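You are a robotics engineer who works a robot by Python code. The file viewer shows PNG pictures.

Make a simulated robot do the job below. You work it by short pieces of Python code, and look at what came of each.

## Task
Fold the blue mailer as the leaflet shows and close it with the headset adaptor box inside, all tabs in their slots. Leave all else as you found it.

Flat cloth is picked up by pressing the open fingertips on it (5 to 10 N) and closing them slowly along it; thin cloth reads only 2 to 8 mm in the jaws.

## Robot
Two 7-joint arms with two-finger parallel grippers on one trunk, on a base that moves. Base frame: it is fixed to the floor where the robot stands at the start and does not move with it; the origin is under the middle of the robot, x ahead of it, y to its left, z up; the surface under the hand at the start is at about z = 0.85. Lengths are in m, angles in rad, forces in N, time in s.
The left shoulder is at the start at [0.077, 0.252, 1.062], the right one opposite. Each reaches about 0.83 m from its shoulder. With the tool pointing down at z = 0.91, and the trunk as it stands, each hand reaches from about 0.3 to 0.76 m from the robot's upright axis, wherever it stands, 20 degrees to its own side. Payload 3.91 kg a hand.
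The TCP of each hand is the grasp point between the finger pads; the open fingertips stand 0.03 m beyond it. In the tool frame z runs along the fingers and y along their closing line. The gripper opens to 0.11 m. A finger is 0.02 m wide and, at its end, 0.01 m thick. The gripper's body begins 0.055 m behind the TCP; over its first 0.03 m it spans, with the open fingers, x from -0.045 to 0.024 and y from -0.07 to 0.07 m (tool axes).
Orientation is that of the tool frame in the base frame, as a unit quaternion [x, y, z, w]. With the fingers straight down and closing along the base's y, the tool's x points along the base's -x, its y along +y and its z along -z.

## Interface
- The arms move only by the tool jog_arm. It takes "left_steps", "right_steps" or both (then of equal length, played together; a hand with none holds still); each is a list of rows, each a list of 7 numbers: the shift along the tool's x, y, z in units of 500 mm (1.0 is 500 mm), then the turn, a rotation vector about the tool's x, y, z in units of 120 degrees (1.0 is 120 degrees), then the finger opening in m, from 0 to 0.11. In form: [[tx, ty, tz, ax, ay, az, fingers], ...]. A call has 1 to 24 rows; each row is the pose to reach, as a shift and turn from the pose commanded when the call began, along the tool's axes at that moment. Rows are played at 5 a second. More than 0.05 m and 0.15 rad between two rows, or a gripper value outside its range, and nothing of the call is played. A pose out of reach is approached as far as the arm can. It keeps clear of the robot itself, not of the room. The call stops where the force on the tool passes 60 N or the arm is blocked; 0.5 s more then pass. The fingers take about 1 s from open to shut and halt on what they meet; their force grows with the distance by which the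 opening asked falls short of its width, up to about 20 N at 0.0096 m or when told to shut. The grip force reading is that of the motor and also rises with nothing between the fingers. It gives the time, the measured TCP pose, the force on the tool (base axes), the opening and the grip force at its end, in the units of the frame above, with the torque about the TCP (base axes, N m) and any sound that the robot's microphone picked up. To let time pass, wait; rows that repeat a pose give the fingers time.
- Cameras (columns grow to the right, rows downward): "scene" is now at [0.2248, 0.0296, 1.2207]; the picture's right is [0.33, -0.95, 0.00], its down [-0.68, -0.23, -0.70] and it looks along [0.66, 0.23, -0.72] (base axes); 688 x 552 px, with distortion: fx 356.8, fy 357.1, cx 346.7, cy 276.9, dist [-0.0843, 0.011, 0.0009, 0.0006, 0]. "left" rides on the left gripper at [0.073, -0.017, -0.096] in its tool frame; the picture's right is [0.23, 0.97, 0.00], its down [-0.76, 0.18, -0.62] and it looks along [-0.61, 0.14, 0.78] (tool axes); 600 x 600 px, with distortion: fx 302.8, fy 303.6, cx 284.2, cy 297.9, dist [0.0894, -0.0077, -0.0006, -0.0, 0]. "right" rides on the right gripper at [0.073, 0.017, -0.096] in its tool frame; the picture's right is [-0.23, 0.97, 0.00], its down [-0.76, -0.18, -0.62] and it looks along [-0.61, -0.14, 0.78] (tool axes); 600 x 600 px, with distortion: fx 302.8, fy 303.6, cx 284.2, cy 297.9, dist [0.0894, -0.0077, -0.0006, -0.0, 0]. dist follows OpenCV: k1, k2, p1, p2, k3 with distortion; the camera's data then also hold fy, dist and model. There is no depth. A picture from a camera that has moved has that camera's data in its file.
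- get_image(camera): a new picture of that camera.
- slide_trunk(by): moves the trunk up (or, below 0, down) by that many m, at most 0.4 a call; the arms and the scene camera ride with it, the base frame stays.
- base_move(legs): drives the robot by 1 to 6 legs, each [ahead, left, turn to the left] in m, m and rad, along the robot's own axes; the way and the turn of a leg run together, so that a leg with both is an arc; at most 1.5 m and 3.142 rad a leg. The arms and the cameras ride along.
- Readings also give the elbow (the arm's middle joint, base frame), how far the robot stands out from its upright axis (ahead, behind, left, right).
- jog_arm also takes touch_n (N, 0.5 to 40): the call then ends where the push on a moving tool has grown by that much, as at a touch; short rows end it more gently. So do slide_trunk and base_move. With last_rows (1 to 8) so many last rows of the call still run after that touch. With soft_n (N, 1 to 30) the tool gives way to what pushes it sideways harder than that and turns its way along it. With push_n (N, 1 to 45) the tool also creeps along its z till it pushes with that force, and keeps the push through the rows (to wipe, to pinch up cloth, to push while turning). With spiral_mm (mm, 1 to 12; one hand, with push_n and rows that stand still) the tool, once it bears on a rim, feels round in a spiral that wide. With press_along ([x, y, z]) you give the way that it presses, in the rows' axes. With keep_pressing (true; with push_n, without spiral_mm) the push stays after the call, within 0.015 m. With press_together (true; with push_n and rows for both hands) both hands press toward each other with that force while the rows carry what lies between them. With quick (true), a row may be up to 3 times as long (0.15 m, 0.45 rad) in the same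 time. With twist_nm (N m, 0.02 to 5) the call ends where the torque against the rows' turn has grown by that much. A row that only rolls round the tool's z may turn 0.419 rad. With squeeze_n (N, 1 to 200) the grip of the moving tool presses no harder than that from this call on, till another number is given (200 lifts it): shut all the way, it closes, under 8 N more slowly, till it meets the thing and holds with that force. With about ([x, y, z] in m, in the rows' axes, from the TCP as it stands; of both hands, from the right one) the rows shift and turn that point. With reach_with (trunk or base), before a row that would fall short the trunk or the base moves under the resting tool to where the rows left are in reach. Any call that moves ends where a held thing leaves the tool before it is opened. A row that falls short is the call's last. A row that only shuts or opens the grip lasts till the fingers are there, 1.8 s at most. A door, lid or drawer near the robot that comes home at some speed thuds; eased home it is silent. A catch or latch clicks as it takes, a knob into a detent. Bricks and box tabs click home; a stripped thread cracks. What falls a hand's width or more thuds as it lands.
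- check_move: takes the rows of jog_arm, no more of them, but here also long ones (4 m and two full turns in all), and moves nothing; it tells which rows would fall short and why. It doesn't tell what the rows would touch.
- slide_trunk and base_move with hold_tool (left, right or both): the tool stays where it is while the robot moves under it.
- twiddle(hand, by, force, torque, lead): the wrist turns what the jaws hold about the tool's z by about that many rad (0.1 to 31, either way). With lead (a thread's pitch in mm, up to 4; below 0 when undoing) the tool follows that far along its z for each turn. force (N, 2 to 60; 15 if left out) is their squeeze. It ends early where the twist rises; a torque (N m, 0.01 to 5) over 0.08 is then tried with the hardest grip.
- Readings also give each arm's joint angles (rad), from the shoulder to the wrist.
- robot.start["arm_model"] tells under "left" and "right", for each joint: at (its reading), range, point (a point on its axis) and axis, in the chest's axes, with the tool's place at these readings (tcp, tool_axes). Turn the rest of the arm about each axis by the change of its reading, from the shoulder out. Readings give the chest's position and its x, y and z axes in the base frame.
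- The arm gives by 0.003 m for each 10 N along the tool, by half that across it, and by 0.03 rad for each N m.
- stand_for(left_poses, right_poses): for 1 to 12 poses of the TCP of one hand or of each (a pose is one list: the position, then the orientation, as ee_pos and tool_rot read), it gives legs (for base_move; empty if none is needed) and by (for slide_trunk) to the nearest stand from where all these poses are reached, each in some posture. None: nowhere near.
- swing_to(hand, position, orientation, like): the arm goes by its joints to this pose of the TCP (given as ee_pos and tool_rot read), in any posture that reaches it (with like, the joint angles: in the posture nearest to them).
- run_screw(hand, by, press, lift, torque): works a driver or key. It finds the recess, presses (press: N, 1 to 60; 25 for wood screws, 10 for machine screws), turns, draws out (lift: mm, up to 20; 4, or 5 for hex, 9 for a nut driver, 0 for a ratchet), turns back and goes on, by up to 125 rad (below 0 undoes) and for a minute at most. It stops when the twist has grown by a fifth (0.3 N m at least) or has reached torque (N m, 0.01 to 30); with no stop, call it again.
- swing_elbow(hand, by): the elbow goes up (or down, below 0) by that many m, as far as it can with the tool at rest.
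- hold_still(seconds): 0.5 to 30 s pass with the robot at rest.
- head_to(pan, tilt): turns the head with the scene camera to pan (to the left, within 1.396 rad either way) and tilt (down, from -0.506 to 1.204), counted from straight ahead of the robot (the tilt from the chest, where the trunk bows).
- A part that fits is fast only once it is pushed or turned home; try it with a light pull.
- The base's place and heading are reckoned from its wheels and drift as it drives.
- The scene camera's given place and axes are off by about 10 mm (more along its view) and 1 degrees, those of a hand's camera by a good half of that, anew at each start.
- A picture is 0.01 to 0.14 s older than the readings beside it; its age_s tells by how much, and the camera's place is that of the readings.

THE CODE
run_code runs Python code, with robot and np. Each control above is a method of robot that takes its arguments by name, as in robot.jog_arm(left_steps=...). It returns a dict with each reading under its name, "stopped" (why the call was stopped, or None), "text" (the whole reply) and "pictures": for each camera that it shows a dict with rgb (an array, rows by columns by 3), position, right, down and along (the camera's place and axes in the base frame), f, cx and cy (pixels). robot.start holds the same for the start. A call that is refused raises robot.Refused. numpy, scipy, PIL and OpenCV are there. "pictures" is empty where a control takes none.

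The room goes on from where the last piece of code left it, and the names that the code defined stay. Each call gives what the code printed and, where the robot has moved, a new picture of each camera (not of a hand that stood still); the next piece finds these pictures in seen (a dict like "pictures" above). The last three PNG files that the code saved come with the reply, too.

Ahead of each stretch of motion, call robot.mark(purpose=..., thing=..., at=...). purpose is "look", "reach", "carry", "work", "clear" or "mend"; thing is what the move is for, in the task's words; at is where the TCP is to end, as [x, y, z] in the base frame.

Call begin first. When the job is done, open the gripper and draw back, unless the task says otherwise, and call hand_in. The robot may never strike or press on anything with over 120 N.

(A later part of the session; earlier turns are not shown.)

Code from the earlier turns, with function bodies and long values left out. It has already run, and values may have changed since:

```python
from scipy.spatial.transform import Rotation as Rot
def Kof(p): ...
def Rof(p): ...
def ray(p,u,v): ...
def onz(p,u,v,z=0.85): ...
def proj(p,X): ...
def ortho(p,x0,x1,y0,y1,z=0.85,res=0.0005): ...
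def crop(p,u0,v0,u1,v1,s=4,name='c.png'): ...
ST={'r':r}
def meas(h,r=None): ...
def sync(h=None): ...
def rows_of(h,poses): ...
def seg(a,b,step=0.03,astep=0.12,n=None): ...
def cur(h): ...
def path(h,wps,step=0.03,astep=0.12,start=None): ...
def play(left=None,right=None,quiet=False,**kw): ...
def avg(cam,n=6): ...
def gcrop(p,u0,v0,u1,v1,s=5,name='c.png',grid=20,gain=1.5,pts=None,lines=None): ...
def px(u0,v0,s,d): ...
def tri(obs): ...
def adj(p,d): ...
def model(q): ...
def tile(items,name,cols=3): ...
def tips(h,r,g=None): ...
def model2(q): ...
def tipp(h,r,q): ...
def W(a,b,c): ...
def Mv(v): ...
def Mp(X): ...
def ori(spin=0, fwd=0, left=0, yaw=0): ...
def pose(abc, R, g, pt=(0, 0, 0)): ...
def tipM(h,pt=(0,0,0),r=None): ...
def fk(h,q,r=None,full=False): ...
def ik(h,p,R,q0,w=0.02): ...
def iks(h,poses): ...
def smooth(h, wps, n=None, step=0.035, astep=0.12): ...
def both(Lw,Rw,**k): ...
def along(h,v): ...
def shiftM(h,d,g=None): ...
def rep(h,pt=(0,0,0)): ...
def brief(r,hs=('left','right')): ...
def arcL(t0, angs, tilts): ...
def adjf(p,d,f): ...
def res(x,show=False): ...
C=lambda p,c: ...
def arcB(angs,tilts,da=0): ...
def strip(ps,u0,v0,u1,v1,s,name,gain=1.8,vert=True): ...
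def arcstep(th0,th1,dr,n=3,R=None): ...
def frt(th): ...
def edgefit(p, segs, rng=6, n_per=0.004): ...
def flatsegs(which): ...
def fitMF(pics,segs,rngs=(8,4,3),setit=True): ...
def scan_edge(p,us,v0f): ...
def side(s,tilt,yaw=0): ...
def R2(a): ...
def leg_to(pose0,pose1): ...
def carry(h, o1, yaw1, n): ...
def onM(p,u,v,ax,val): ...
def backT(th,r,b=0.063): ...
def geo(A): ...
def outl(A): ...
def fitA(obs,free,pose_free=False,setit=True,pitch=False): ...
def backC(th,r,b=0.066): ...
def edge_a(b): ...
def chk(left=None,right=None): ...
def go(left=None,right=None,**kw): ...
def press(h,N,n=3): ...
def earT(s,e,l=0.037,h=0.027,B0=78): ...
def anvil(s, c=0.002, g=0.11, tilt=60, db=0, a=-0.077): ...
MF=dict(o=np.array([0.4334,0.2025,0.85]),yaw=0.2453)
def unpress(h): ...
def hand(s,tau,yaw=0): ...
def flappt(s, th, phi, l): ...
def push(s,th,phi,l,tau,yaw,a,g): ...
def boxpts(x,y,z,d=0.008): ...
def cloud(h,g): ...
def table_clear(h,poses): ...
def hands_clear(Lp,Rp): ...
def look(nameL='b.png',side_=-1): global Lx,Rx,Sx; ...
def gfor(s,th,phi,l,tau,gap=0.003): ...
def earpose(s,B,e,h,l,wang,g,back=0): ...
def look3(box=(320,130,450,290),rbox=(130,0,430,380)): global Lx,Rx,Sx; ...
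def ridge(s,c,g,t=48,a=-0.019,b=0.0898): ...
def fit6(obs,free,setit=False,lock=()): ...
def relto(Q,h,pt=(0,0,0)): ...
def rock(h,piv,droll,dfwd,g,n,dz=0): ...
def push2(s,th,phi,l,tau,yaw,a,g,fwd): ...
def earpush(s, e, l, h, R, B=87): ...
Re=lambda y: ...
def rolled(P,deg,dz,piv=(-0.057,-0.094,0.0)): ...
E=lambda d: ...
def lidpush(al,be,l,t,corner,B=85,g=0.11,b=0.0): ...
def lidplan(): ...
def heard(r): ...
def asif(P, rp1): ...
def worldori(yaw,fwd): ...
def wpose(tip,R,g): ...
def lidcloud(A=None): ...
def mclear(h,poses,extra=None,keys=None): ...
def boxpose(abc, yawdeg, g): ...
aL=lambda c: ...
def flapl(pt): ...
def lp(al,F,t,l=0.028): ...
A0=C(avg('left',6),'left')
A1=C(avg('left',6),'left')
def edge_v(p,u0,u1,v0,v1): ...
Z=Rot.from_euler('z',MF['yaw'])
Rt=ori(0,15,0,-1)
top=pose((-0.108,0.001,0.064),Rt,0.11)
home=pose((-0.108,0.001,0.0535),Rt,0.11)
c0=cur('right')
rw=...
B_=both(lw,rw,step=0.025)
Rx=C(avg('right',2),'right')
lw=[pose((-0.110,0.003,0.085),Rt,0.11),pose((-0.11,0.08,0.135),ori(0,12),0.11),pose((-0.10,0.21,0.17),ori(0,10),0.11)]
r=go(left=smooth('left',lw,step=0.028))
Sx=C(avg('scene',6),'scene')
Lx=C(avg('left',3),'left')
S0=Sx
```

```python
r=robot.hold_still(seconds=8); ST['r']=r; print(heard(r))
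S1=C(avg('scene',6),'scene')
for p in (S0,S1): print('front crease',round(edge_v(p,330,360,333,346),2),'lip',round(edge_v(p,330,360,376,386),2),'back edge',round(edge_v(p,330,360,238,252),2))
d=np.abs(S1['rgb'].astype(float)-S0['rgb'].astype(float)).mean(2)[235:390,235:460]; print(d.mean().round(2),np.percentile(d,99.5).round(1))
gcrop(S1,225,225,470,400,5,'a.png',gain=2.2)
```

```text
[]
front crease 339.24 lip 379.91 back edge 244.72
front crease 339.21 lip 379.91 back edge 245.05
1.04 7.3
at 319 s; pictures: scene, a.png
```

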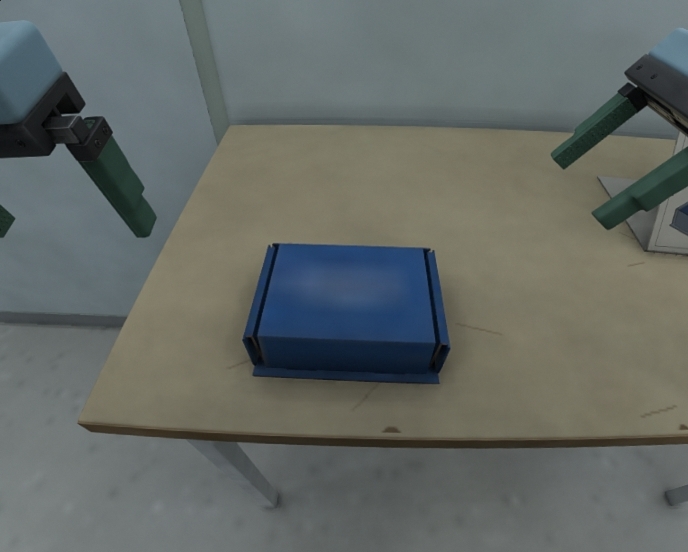

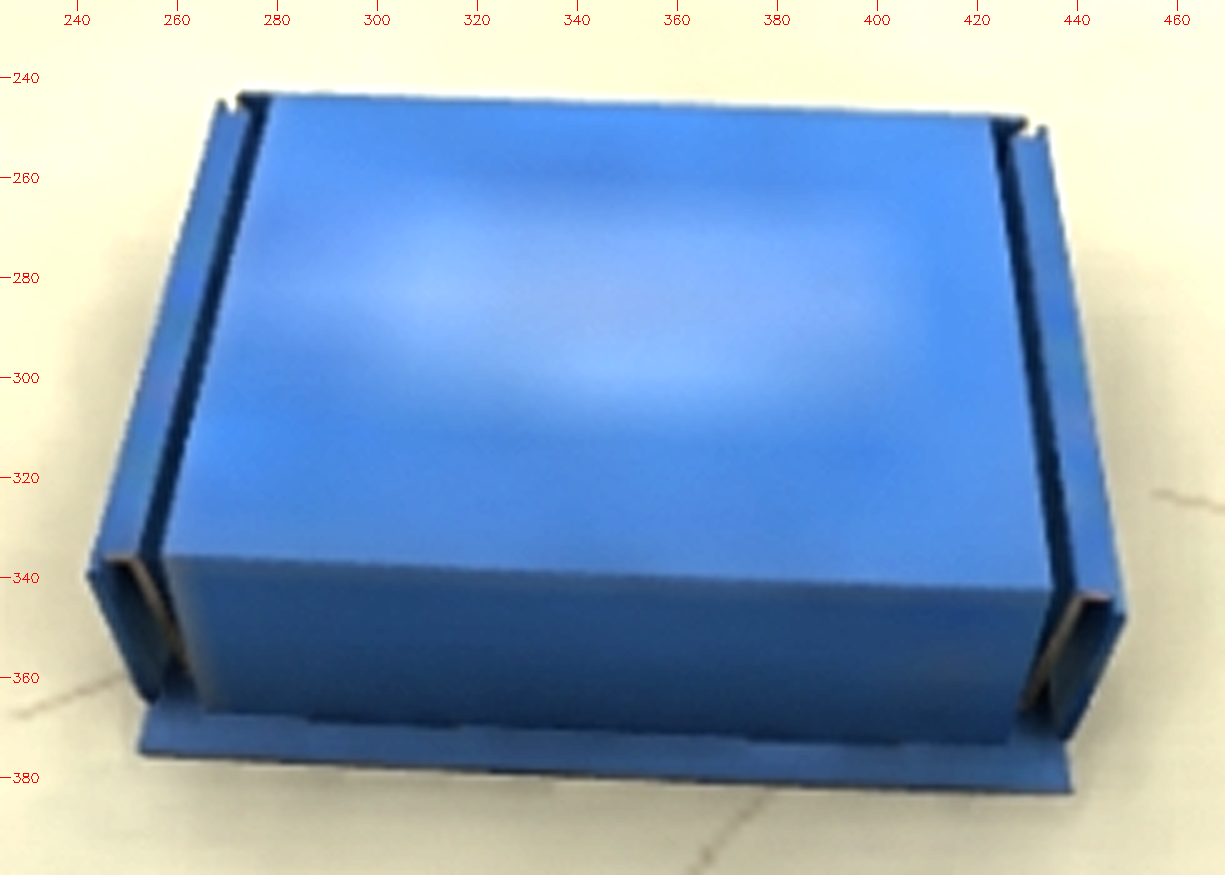

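Request:
hand_in()

```text
Handed in.
```

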